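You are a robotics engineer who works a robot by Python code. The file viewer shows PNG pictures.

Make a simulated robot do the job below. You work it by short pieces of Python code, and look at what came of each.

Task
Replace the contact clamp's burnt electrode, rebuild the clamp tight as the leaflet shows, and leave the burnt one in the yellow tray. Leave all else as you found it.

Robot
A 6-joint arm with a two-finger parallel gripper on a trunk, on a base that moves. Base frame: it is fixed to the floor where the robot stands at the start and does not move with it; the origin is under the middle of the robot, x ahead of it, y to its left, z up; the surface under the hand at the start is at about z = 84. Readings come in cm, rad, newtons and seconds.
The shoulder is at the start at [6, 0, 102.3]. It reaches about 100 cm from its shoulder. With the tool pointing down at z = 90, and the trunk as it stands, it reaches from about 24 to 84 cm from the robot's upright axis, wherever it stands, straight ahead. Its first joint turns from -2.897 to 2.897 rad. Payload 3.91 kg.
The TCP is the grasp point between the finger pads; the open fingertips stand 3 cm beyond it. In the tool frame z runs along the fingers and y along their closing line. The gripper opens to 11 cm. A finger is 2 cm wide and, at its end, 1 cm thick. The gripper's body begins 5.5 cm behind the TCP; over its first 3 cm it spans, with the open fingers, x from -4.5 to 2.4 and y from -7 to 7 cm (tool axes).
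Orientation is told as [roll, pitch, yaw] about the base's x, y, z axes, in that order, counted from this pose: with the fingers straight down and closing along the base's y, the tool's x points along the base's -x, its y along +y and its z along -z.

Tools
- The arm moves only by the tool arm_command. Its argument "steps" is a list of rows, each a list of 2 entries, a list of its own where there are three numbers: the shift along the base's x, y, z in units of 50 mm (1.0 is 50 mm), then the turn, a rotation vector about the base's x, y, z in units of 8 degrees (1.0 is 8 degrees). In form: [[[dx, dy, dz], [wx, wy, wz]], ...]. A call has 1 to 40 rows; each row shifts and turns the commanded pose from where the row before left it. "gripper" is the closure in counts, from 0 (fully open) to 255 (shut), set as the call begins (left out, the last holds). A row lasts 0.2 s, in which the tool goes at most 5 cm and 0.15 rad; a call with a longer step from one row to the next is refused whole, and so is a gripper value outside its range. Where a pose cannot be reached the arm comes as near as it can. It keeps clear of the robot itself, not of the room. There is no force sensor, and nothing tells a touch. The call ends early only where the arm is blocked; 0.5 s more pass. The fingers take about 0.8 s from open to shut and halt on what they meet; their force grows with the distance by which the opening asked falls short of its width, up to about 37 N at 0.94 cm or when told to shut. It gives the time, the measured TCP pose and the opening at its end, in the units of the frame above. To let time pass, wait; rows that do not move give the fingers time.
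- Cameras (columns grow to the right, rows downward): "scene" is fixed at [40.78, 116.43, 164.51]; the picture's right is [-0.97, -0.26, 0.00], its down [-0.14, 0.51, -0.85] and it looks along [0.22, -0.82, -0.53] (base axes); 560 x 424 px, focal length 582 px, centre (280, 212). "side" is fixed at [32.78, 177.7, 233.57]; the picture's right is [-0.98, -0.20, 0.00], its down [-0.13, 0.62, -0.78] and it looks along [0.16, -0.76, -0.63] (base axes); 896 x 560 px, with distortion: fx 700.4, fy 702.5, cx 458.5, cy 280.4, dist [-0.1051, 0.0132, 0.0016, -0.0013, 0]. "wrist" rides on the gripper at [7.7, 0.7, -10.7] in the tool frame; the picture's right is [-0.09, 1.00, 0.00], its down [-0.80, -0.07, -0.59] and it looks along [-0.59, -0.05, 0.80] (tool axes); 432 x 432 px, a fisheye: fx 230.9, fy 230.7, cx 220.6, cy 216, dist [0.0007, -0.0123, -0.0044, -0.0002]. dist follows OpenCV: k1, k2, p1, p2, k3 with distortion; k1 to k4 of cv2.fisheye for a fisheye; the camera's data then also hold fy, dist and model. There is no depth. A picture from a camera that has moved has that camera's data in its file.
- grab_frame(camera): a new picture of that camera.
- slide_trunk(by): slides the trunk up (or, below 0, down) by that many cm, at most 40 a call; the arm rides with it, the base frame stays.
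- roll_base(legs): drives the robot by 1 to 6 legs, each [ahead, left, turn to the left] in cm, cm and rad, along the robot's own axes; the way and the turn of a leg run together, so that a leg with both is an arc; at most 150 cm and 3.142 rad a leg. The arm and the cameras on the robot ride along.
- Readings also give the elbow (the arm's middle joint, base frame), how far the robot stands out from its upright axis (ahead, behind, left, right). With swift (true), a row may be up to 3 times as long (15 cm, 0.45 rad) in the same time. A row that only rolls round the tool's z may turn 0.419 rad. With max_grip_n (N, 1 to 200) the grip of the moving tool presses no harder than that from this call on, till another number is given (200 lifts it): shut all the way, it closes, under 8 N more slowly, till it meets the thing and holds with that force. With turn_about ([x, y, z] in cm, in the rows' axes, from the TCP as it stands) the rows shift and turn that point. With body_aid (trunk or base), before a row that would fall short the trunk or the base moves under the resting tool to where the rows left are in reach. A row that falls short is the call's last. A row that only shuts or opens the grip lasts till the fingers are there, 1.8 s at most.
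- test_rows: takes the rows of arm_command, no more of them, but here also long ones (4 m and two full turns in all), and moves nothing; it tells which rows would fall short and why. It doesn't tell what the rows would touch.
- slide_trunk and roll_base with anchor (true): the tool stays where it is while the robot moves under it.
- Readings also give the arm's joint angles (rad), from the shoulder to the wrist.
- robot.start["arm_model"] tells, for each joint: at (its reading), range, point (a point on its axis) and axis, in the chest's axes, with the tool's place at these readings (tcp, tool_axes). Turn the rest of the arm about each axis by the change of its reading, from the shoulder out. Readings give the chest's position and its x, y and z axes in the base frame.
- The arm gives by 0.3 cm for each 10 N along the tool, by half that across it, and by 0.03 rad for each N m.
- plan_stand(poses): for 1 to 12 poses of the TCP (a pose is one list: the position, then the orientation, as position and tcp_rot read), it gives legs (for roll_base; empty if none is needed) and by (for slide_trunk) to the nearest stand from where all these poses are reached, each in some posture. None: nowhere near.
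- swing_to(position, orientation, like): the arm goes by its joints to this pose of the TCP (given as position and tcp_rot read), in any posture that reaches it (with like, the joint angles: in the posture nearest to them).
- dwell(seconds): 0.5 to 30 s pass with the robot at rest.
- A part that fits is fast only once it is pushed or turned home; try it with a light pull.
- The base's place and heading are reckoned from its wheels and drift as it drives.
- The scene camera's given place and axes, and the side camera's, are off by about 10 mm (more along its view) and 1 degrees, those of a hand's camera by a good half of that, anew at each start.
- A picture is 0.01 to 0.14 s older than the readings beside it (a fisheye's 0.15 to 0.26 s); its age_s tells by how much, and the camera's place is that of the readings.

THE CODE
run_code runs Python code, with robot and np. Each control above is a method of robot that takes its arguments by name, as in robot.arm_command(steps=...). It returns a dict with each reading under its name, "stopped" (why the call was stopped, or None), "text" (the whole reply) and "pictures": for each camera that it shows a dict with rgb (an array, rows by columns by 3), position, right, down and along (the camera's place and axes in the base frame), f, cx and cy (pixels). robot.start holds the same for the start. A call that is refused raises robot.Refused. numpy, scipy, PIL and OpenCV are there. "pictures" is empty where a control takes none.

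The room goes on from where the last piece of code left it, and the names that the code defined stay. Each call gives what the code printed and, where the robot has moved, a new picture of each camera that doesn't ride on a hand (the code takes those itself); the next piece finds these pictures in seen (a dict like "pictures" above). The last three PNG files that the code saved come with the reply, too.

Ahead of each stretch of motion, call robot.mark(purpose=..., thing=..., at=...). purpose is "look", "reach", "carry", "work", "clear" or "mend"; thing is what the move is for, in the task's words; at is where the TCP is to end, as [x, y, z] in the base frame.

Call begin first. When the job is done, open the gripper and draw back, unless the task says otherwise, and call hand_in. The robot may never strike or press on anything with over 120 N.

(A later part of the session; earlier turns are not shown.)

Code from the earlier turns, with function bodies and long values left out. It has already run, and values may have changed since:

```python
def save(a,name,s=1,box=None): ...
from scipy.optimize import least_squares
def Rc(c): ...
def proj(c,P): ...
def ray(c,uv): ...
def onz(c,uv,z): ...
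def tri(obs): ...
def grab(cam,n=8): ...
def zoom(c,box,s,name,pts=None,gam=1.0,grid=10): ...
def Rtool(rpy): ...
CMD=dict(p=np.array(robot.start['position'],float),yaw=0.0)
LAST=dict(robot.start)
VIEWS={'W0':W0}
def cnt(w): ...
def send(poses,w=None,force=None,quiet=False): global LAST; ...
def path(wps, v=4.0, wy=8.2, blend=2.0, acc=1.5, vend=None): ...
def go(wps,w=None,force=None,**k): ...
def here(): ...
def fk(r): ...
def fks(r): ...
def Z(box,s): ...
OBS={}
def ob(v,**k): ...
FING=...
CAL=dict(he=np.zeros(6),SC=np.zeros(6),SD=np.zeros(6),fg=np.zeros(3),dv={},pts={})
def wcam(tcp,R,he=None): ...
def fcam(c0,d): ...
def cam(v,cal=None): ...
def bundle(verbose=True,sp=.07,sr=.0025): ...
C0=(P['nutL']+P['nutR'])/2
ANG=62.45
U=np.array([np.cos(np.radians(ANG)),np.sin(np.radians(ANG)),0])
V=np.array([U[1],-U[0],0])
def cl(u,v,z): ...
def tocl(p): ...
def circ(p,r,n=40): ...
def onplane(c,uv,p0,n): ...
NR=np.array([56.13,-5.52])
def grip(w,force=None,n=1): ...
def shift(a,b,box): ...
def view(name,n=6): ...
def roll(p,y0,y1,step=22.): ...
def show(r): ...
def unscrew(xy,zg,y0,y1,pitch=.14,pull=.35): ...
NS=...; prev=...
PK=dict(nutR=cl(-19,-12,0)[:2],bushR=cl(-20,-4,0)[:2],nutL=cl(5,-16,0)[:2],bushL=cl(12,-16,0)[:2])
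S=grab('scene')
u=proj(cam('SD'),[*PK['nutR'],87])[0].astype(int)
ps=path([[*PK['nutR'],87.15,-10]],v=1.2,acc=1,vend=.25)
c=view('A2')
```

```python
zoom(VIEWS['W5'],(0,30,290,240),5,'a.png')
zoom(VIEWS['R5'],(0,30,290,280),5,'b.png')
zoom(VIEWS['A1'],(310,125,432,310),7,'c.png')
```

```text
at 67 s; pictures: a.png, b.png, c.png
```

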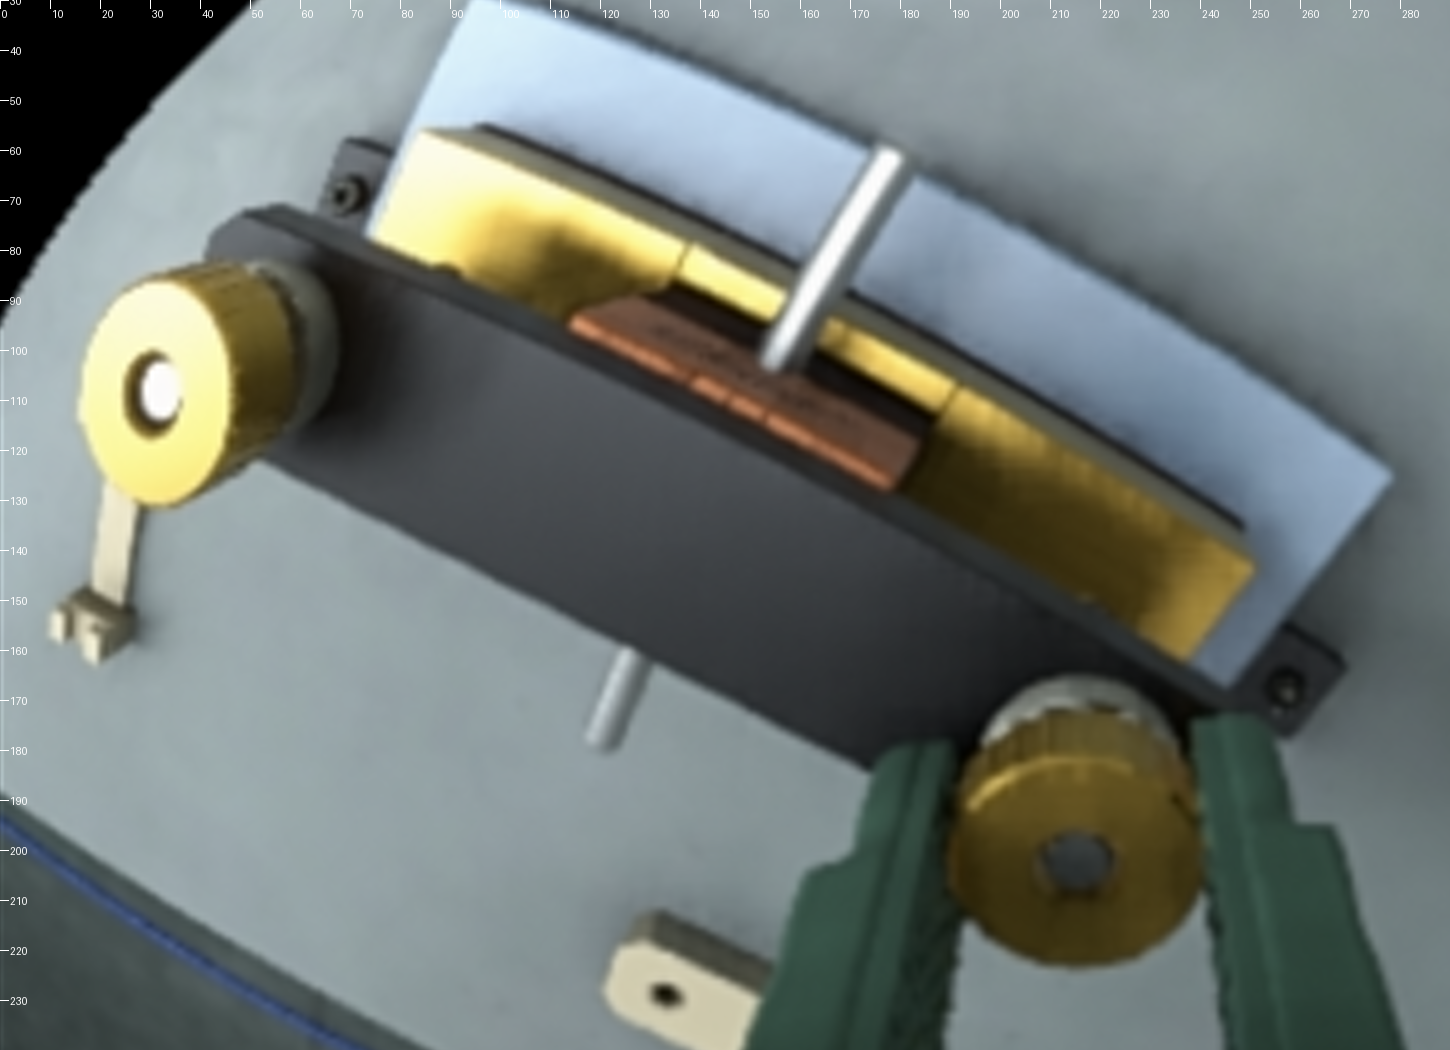

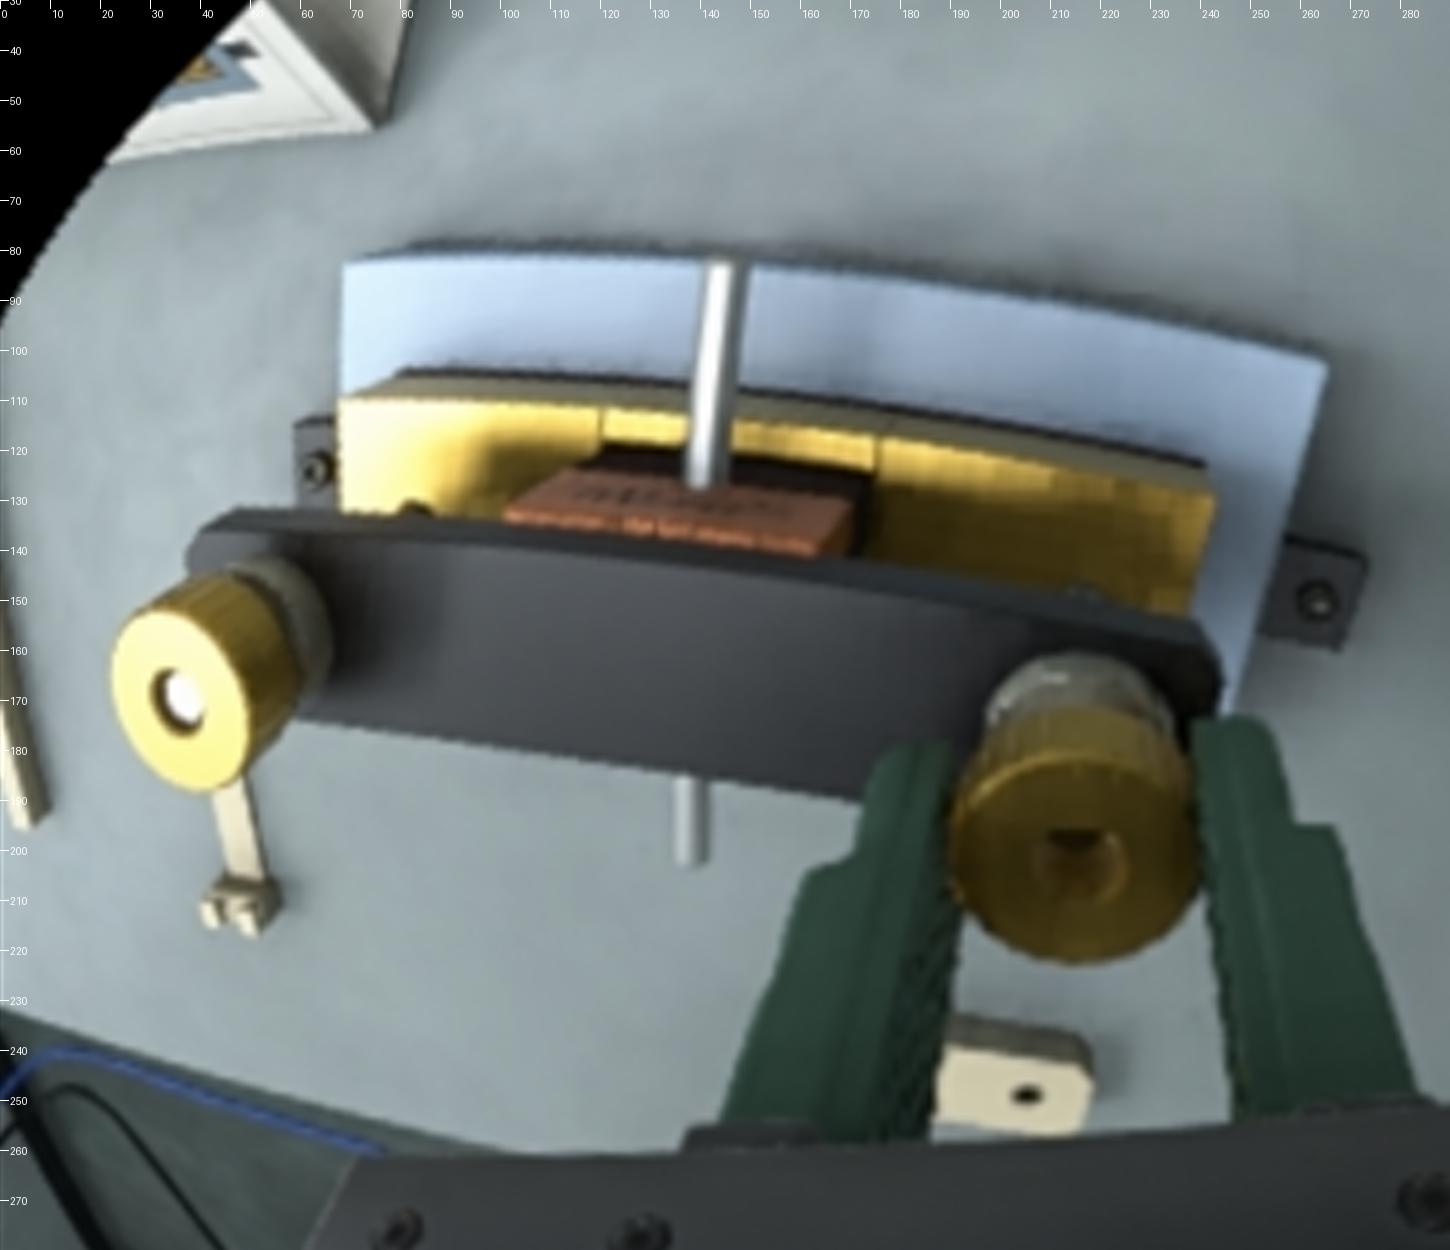

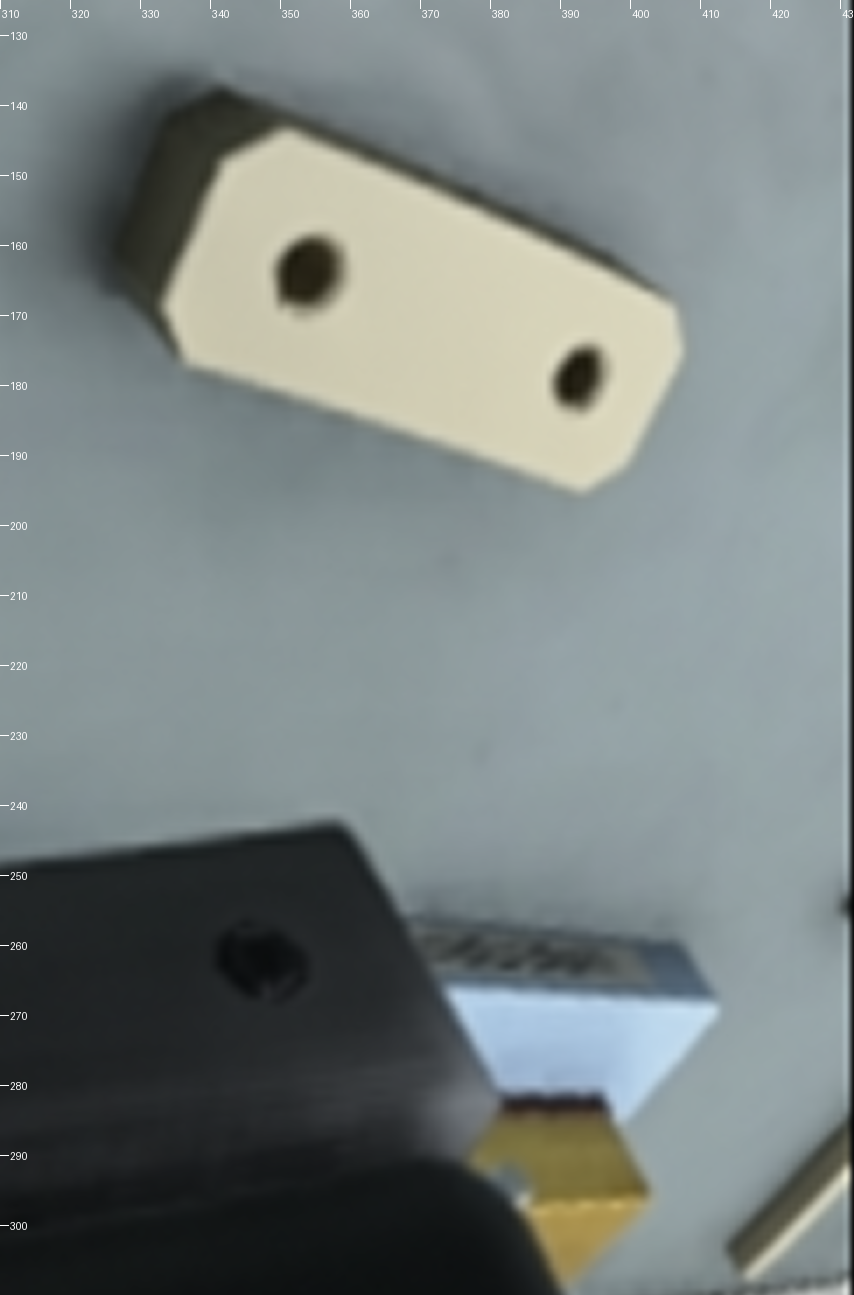

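```python
z=Z((0,30),5)
ob('W5',nutL=z(155,393),nutR=z(1077,866),bFR=z(1394,477),scr=z(1286,688),scrL=z(345,195),rodF=z(893,149),rodN=z(603,749),ph1=z(665,994),yFR=z(1257,568),yFL=z(421,129))
ob('R5',nutL=z(179,700),bFR=z(1328,364),bFL=z(342,263),scr=z(1317,598),scrL=z(314,468),rodF=z(727,261),rodN=z(692,866),ph2=z(1026,1095),yFR=z(1216,493),yFL=z(337,399))
z=Z((310,125),7); ob('A1',ph2=z(311,274),ph1=z(580,378),bNL=z(721,1003),bNLb=z(681,941),yNL=z(652,1195))
z=Z((150,110),4.5); ob('A2',ph2=z(1008,316),ph1=z(1177,383),bNL=z(1223,776),bNLb=z(1199,733))
ob('SC',bNLb=(322.1,264.6))
LEVEL=[['nutL','nutR'],['bNL','bNR','bFL','bFR'],['ph1','ph2'],['h1','h2'],['rodN','rodF'],['yFR','yFL','yNR','yNL'],['scr','scrL']]
LOOSE={'W1','W2','W3'}
FING+= [((187.8+2.8,178.3),1,-1,3.08),((238.3,173.8),1,1,3.08)][:0]
for v in ['W5','R5','A1','A2']:
    c=VIEWS[v]; c['tcp']=(c['tcp']+c['cmd'][:3])/2; c['rot']=(c['rot']+np.radians([0,0,c['cmd'][3]]))/2
def bundle(verbose=True,sp=.06,sr=.002):
    names=[n for n in OBS if len(OBS[n])>=2]; vs=sorted({v for n in names for v in OBS[n]}-{'SC','SD'})
    x0=np.r_[CAL['he'],CAL['SC'],CAL['SD'],CAL['fg'],np.concatenate([CAL['dv'].get(v,np.zeros(6)) for v in vs]),np.concatenate([tri([(cam(v),uv) for v,uv in OBS[n].items()])[0] for n in names])]
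    def un(x):
        k=21+6*len(vs)
        return dict(he=x[:6],SC=x[6:12],SD=x[12:18],fg=x[18:21],dv={v:x[21+6*i:27+6*i] for i,v in enumerate(vs)},pts={n:x[k+3*i:k+3+3*i] for i,n in enumerate(names)})
    byv={v:[n for n in names if v in OBS[n]] for v in vs+['SC','SD']}
    def res(x):
        c=un(x); r=[c['he']/[.4,.4,.4,.01,.01,.01],c['SC']/[1,1.5,1,.017,.017,.017],c['SD']/[1,1.5,1,.017,.017,.017],c['fg']/[.1,.1,.05]]
        for v in vs: r.append(c['dv'][v]/([.4,.4,.4,.004,.004,.03] if v in LOOSE else [sp,sp,sp,sr,sr,sr]))
        for v,ns in byv.items():
            r.append(((proj(cam(v,c),[c['pts'][n] for n in ns])-[OBS[n][v] for n in ns])/.35).ravel())
        tc=wcam(np.zeros(3),np.eye(3),c['he']); g=c['fg']
        r.append(((proj(tc,[[sx*(1+g[0]),sy*(w/2+g[1]),3+g[2]] for uv,sx,sy,w in FING])-[f[0] for f in FING])/.6).ravel())
        for L in LEVEL:
            zz=np.array([c['pts'][n][2] for n in L if n in c['pts']])
            if len(zz)>1: r.append((zz-zz.mean())/.02)
        return np.concatenate(r)
    s=least_squares(res,x0,loss='soft_l1',f_scale=2,x_scale='jac'); CAL.update(un(s.x))
    sd_=np.sqrt(np.diag(np.linalg.inv(s.jac.T@s.jac))); S=un(sd_)
    print('cost',round(s.cost,1),'he',np.round(CAL['he'][:3],2),np.round(np.degrees(CAL['he'][3:]),2),'+-',np.round(S['he'][:3],2),'fg',np.round(CAL['fg'],2))
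    if verbose:
        for v in vs: print(v,np.round(CAL['dv'][v][:3],2),np.round(np.degrees(CAL['dv'][v][3:]),2))
        for n in names: print(n,np.round(CAL['pts'][n],2),tocl(CAL['pts'][n])[:2],np.round(S['pts'][n],2),{v:round(float(np.linalg.norm(proj(cam(v),CAL['pts'][n])[0]-uv)),1) for v,uv in OBS[n].items()})
bundle()
```

```text
cost 43.3 he [-0.04  0.31  0.16] [-0.37  0.02  0.19] +- [0.06 0.04 0.11] fg [-0.04  0.05 -0.  ]
A1 [-0.01  0.   -0.02] [-0.03  0.04 -0.02]
A2 [-0.01  0.01 -0.01] [-0.02  0.01  0.06]
R5 [ 0.01  0.   -0.12] [-0.11  0.05 -0.14]
W0 [ 0.04 -0.01  0.03] [ 0.04 -0.04 -0.03]
W1 [-0.05  0.02  0.1 ] [-0.04 -0.04  0.1 ]
W2 [-0.15 -0.06  0.08] [ 0.03 -0.04  0.32]
W3 [-0.14  0.05  0.11] [ 0.   -0.07  1.43]
W5 [-0.01 -0.01  0.12] [ 0.07 -0.    0.04]
nutL [62.4   6.96 96.78] [ 6.96 -0.24] [0.08 0.09 0.1 ] {'SC': 0.3, 'SD': 0.2, 'W0': 0.2, 'W3': 0.1, 'W5': 0.0, 'R5': 0.1}
nutR [56.04 -5.49 96.76] [-7.01 -0.12] [0.05 0.05 0.1 ] {'SC': 0.1, 'SD': 0.1, 'W0': 0.5, 'W1': 0.2, 'W2': 0.1, 'W3': 0.2, 'W5': 0.2}
bNL [59.32 12.88 85.92] [10.79 -5.71] [0.1 0.1 0.1] {'SC': 0.4, 'SD': 0.2, 'W0': 0.3, 'A1': 0.1, 'A2': 0.2}
bNR [49.4  -6.58 85.92] [-11.05  -5.5 ] [0.06 0.05 0.1 ] {'SC': 0.1, 'SD': 0.0, 'W0': 0.1, 'W1': 0.3, 'W2': 0.4}
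bFL [68.99  7.98 85.92] [10.92  5.13] [0.11 0.09 0.1 ] {'SC': 0.1, 'SD': 0.1, 'W3': 0.1, 'R5': 0.2}
rodN [53.9   3.39 90.56] [-0.13 -6.12] [0.07 0.06 0.1 ] {'SC': 0.4, 'SD': 0.1, 'W0': 1.0, 'W1': 0.7, 'W2': 0.3, 'W3': 0.3, 'W5': 0.7, 'R5': 0.6}
ph1 [43.5   4.9  85.51] [ -3.61 -16.05] [0.07 0.07 0.1 ] {'SC': 0.2, 'SD': 0.2, 'W0': 0.1, 'W2': 0.3, 'W5': 0.5, 'A1': 0.0, 'A2': 0.0}
ph2 [41.23  0.45 85.51] [ -8.6 -16. ] [0.06 0.06 0.1 ] {'SC': 0.2, 'SD': 0.2, 'W0': 0.2, 'W2': 0.0, 'R5': 0.1, 'A1': 0.1, 'A2': 0.0}
h1 [ 36.28 -38.04  86.45] [-45.01  -2.59] [0.1  0.1  0.21] {'SC': 0.1, 'W0': 0.0}
h2 [ 33.01 -37.13  86.45] [-45.72  -5.9 ] [0.1  0.1  0.21] {'SC': 0.2, 'W0': 0.1, 'W1': 0.1}
yNR [52.62 -5.99 88.73] [-9.04 -2.92] [0.07 0.07 0.12] {'SC': 0.4, 'W1': 0.2}
yNL [60.78  9.88 88.74] [ 8.8  -3.03] [0.11 0.11 0.11] {'SC': 0.3, 'A1': 0.1}
bFR [ 59.13 -11.49  85.93] [-10.9   5.4] [0.05 0.05 0.11] {'W1': 0.3, 'W2': 0.4, 'W3': 0.1, 'W5': 0.3, 'R5': 0.2}
rodF [64.51 -1.93 90.56] [0.06 5.74] [0.07 0.06 0.11] {'W1': 0.8, 'W2': 0.6, 'W3': 0.5, 'W5': 0.8, 'R5': 0.4}
scr [ 53.6  -10.35  84.82] [-12.45  -0.03] [0.05 0.05 0.14] {'W1': 0.2, 'W2': 0.5, 'W3': 0.3, 'W5': 0.1, 'R5': 0.3}
scrL [64.91 11.89 84.82] [12.49 -0.29] [0.11 0.14 0.14] {'W5': 0.1, 'R5': 0.1}
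yFR [57.66 -8.52 88.74] [-8.95  2.72] [0.06 0.05 0.12] {'W5': 0.5, 'R5': 0.5}
yFL [65.76  7.41 88.74] [8.91 2.53] [0.09 0.1  0.12] {'W5': 0.4, 'R5': 0.5}
bNLb [59.26 12.84 84.12] [10.73 -5.74] [0.12 0.11 0.11] {'A1': 0.1, 'A2': 0.0, 'SC': 0.2}
at 67 s; pictures: none, as the robot has not moved
```

```python
def setframe():
    global C0,ANG,U,V
    P=CAL['pts']; C0=(P['nutL']+P['nutR'])/2; d=P['nutL']-P['nutR']; ANG=np.degrees(np.arctan2(d[1],d[0]))
    U=np.array([np.cos(np.radians(ANG)),np.sin(np.radians(ANG)),0]); V=np.array([U[1],-U[0],0]); print(C0,ANG,np.linalg.norm(d))
setframe()
def view(name,n=6):
    c=grab('wrist',n); c['cmd']=here(); c['read']=np.array(LAST['position'])
    rot=np.array(LAST['tcp_rot']); rc=np.radians([0,0,CMD['yaw']]); rc[2]=rot[2]+(rc[2]-rot[2]+np.pi)%(2*np.pi)-np.pi
    c['tcp']=(c['read']+CMD['p'])/2; c['rot']=(rot+rc)/2; c['open']=LAST['opening']; c['j']=LAST['joint angles']; VIEWS[name]=c; return cam(name)
def go(wps,w=None,force=None,still=0,**k):
    ps=path(wps,**k); return send(ps+[ps[-1]]*still,w,force)
NR=CAL['pts']['nutR'][:2].copy(); NL=CAL['pts']['nutL'][:2].copy()
robot.mark(purpose='clear',thing='right nut',at=[*PK['nutR'],92])
grip(5.0)
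c=view('A3')
robot.mark(purpose='reach',thing='left nut',at=[*NL,98.1])
go([[*PK['nutR'],93,-10],[47,-3,102.5,-70],[*NL,102.5,-155]],still=1)
c=view('B1')
zoom(c,(0,0,432,260),3.2,'a.png',grid=20,pts=proj(c,list(CAL['pts'].values())))
zoom(VIEWS['A3'],(150,130,290,250),7,'b.png')
```

```text
[59.22154419  0.73623027 96.76719541] 62.94894508223261 13.975499178159282
t 68.1 pos [39.96, -10.5, 87.07] rot [ -0.2   0.2 -10.2] open 4.99 cmd [ 39.96 -10.62  87.15] -10.0 j6 0.061 
t 73.5 pos [62.48, 6.96, 102.35] rot [   0.4    0.2 -154.7] open 4.99 cmd [ 62.4    6.96 102.5 ] -155.0 j6 2.939
at 74 s; pictures: scene, side, a.png, b.png
```

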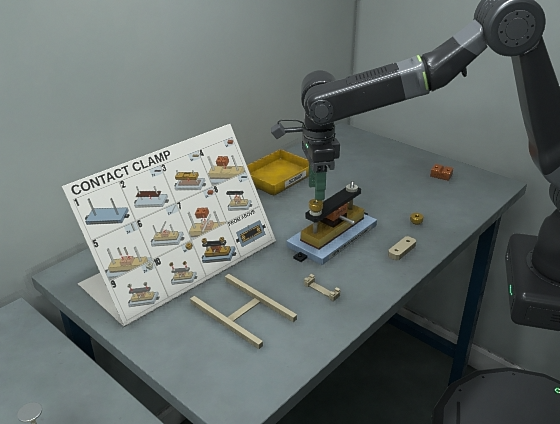

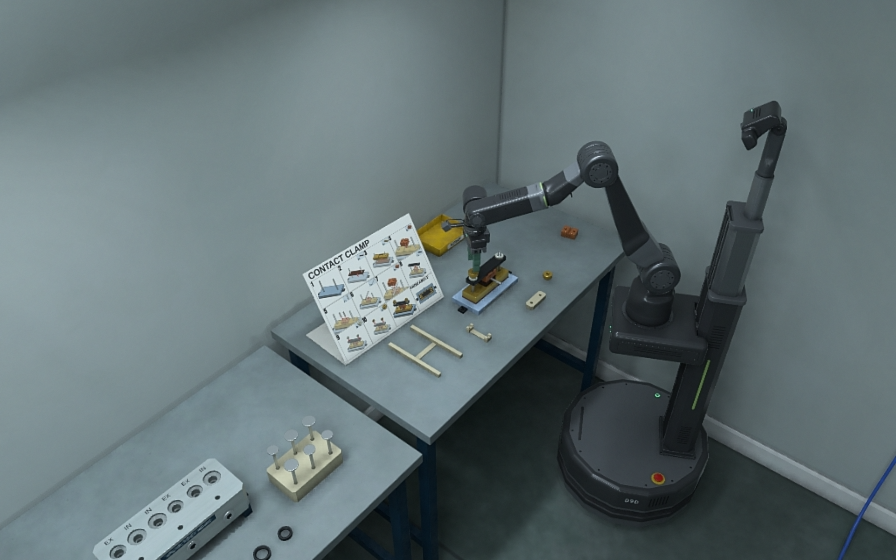

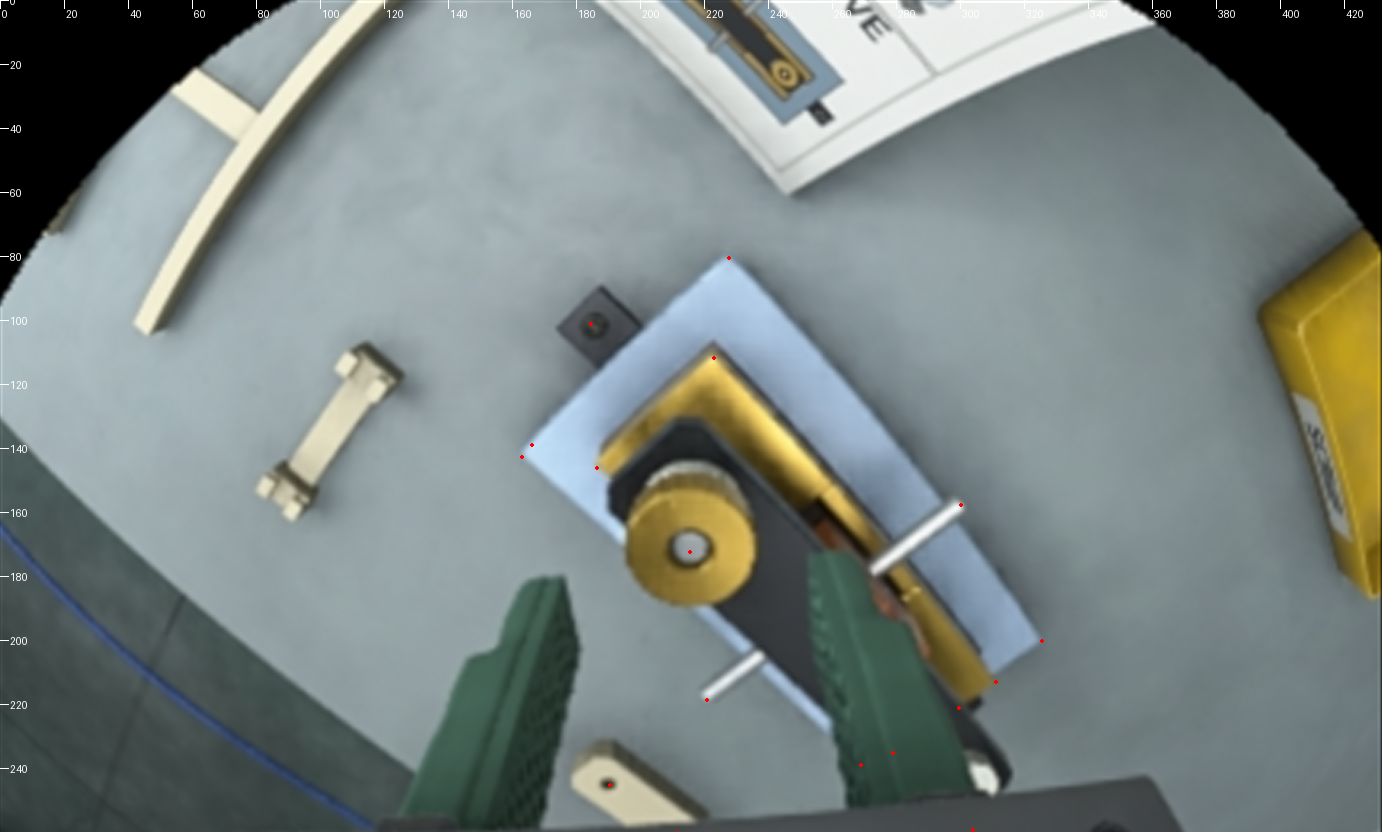

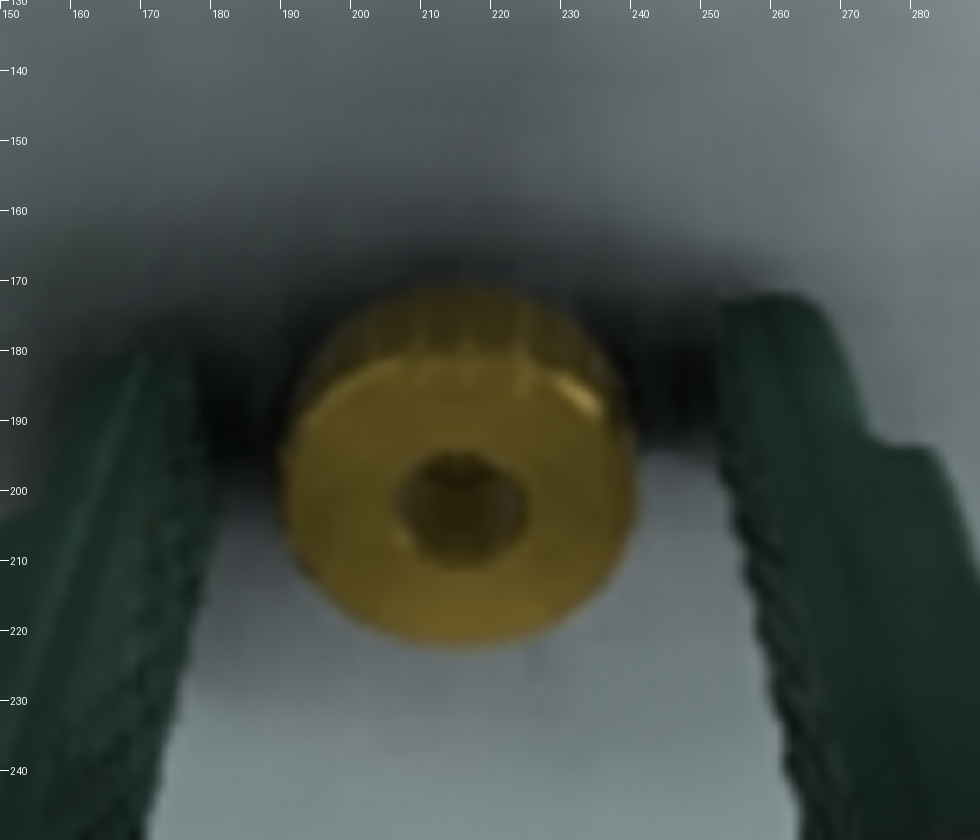

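```python
print('leaflet top right',tri([(cam('SC'),(229.5,123)),(cam('SD'),(408.3,213))])[0],'bottom right',onz(cam('SC'),(275.5,240.5),84.1),'bottom left',onz(cam('SC'),(123.5,326),84.1))
NL=np.array([62.45,6.98])
go([[*NL,98.05,-155]],w=4.6,v=2.5)
grip(0)
c=view('B2')
robot.mark(purpose='work',thing='left nut',at=[*NL,99.1])
send([[*NL,98.19,-155]]+roll([*NL,98.19],-155,182)+[[*NL,98.19,182]])
c=view('L1')
zoom(VIEWS['B2'],(150,130,290,250),7,'a.png')
zoom(c,(150,130,290,250),7,'b.png')
```

```text
leaflet top right [ 84.87231333  -0.98403249 110.21275258] bottom right [72.0283879   6.26033464 84.1       ] bottom left [93.30118711 42.54972253 84.1       ]
t 74.8 pos [62.54, 7.0, 97.92] rot [  -0.1    0.  -155.2] open 4.6 cmd [62.45  6.98 98.05] -155.0 j6 2.943 
t 75.7 pos [62.56, 6.99, 97.94] rot [  -0.1    0.  -155.2] open 3.08 cmd [62.45  6.98 98.05] -155.0 j6 2.941 
t 79.9 pos [62.52, 7.03, 98.06] rot [  -0.2   -0.1 -178. ] open 3.08 cmd [62.45  6.98 98.19] 182.0 j6 -2.943
at 80 s; pictures: scene, side, a.png, b.png
```

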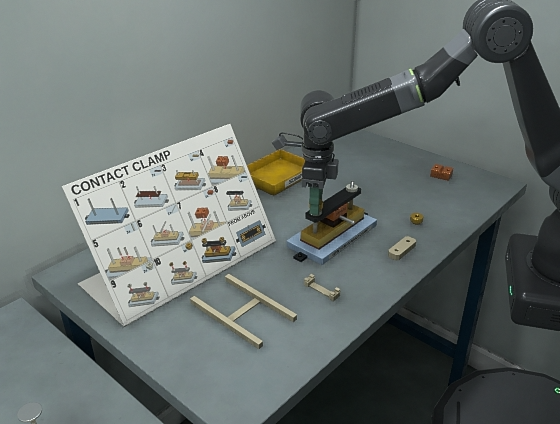

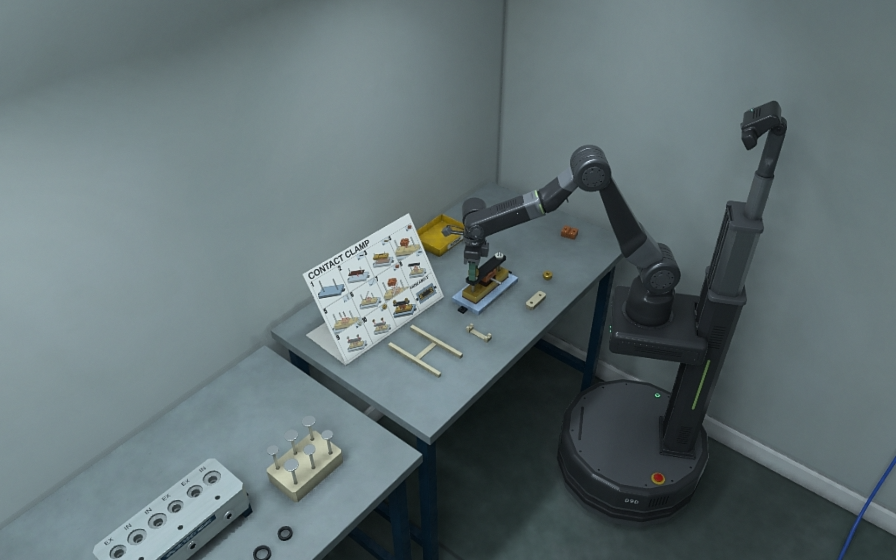

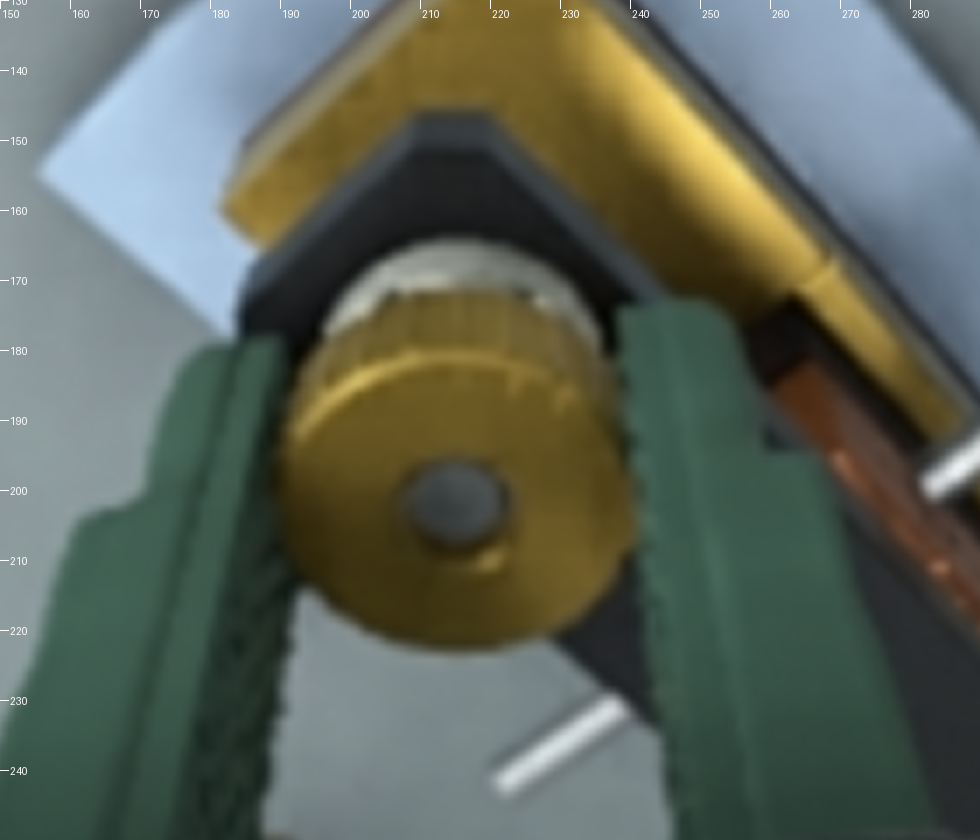

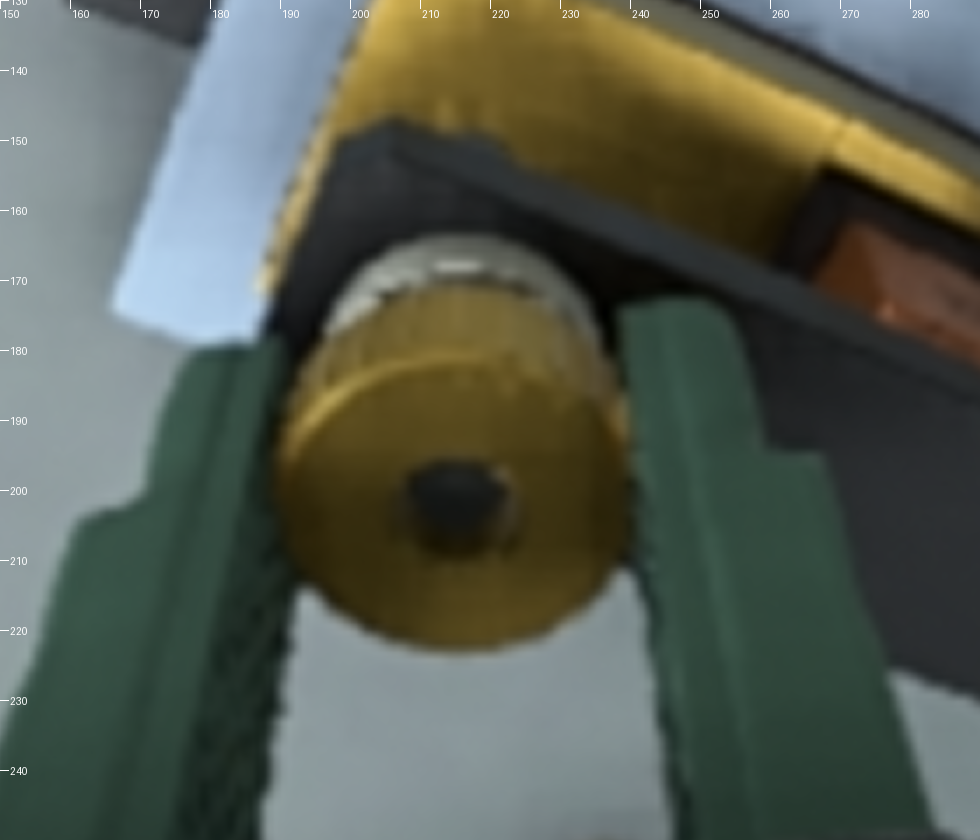

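```python
def unscrew(xy,zg,y0,y1,pitch=.14,pull=0.):
    send([here()],4.2,quiet=True)
    pre=[[*xy,zg,CMD['yaw']]] if abs(CMD['p'][2]-zg)>.02 else []
    send(pre+roll([*xy,zg],CMD['yaw'],y0),quiet=True)
    send([here()],0,quiet=True)
    send([[*xy,zg+pitch,y0]]+roll([*xy,zg+pitch],y0,y1)+([[*xy,zg+pitch+pull,y1]]*2 if pull else []))
for k in range(1,5):
    unscrew(NL,98.05+.14*k,-155,182,pull=.35 if k>=3 else 0)
    c=view('L%d'%(k+1)); print(k+1,fks(LAST))
    if k>=3 and LAST['position'][2]>CMD['p'][2]-.2: break
zoom(c,(150,130,290,250),7,'b.png')
zoom(grab('scene'),(285,170,355,235),12,'c.png',gam=.8)
```

```text
t 89.6 pos [62.42, 6.88, 98.38] rot [  -0.1   -0.2 -178. ] open 3.05 cmd [62.45  6.98 98.33] 182.0 j6 -2.941 
2 (array([62.42,  7.  , 98.37]), array([  -0.03,   -0.09, -178.01]))
t 98.9 pos [62.41, 6.95, 98.43] rot [  -0.1   -0.1 -178.1] open 3.11 cmd [62.45  6.98 98.47] 182.0 j6 -2.937 
3 (array([62.42,  7.01, 98.5 ]), array([   0.06,   -0.01, -178.14]))
t 108.7 pos [62.49, 6.87, 98.6] rot [  -0.1    0.  -178.1] open 3.11 cmd [62.45  6.98 98.96] 182.0 j6 -2.939 
4 (array([62.41,  7.  , 98.65]), array([  -0.07,    0.1 , -178.12]))
t 118.8 pos [62.48, 6.85, 99.08] rot [   0.2    0.1 -178. ] open 3.11 cmd [62.45  6.98 99.1 ] 182.0 j6 -2.937 
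5 (array([62.36,  7.05, 99.11]), array([   0.17,    0.22, -177.96]))
at 119 s; pictures: scene, side, b.png, c.png
```

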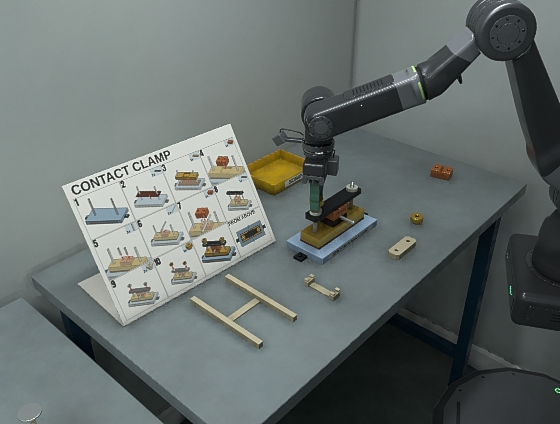

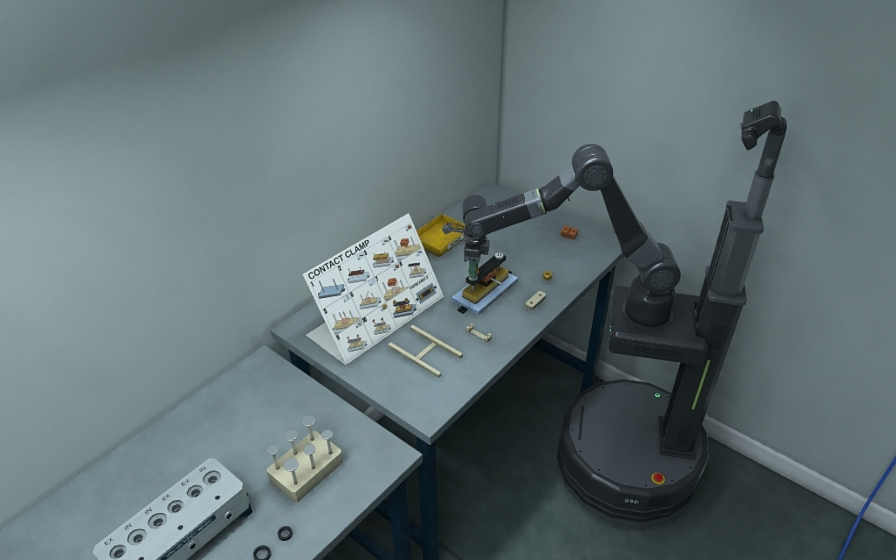

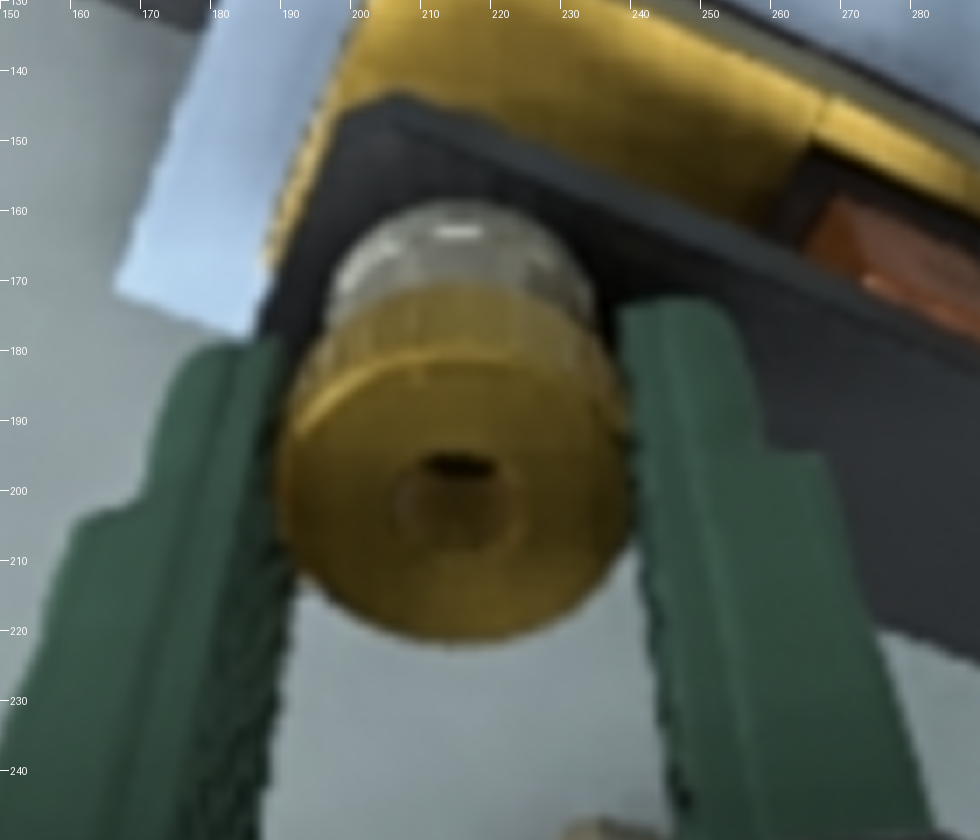

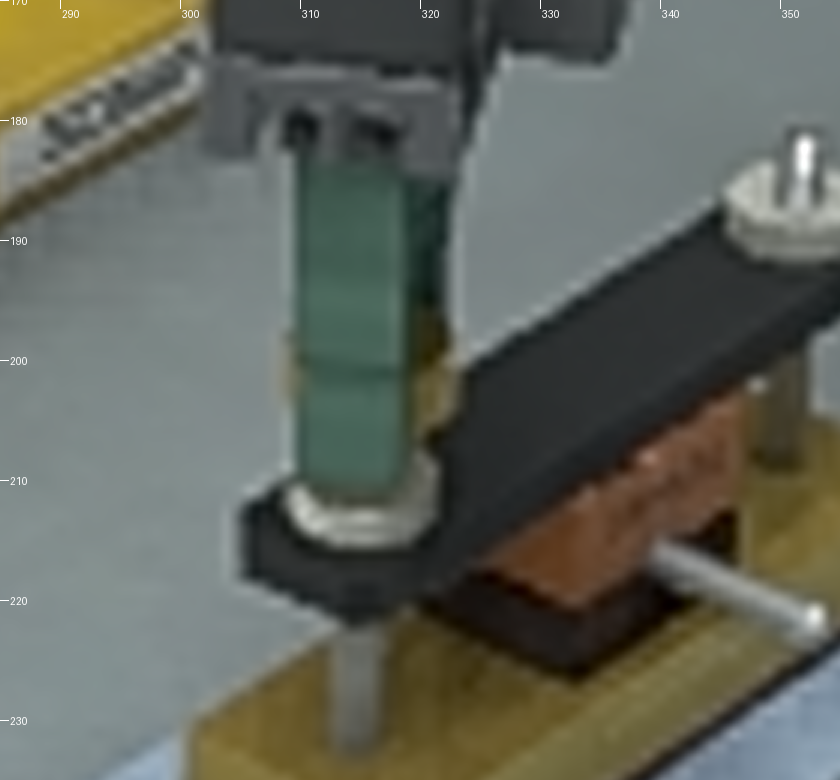

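```python
YA=63.0
robot.mark(purpose='carry',thing='left nut',at=[*PK['nutL'],87.15])
go([[*NL,102.5,182],[*(NL*.15+PK['nutL']*.85),98,90],[*PK['nutL'],91,YA],[*PK['nutL'],87.15,YA]],blend=1.5,vend=.4)
robot.mark(purpose='clear',thing='left nut',at=[*PK['nutL'],92])
grip(5.0)
c=view('C0')
robot.mark(purpose='reach',thing='left bush',at=[*NL,97.2])
go([[*PK['nutL'],96,YA],[54,10,101.5,YA],[*NL,101.0,YA]],still=1,w=5.0)
c=view('C1')
zoom(c,(90,0,360,260),4.5,'a.png',grid=10,pts=proj(c,list(CAL['pts'].values())))
zoom(VIEWS['C0'],(0,0,432,432),2.5,'b.png',grid=50)
SC1=grab('scene'); zoom(SC1,(295,165,375,235),14,'c.png',gam=.8)
```

```text
t 123.5 pos [47.55, 12.55, 87.16] rot [ 0.   0.2 62.9] open 3.11 cmd [47.52 12.51 87.15] 63.0 j6 -0.651 
t 124.3 pos [47.5, 12.51, 87.24] rot [ 0.1  0.2 62.9] open 5.01 cmd [47.52 12.51 87.15] 63.0 j6 -0.653 
t 126.7 pos [62.55, 7.03, 101.01] rot [ 0.1  0.2 62.9] open 5.01 cmd [ 62.45   6.98 101.  ] 63.0 j6 -0.86
at 127 s; pictures: scene, side, a.png, b.png, c.png
```

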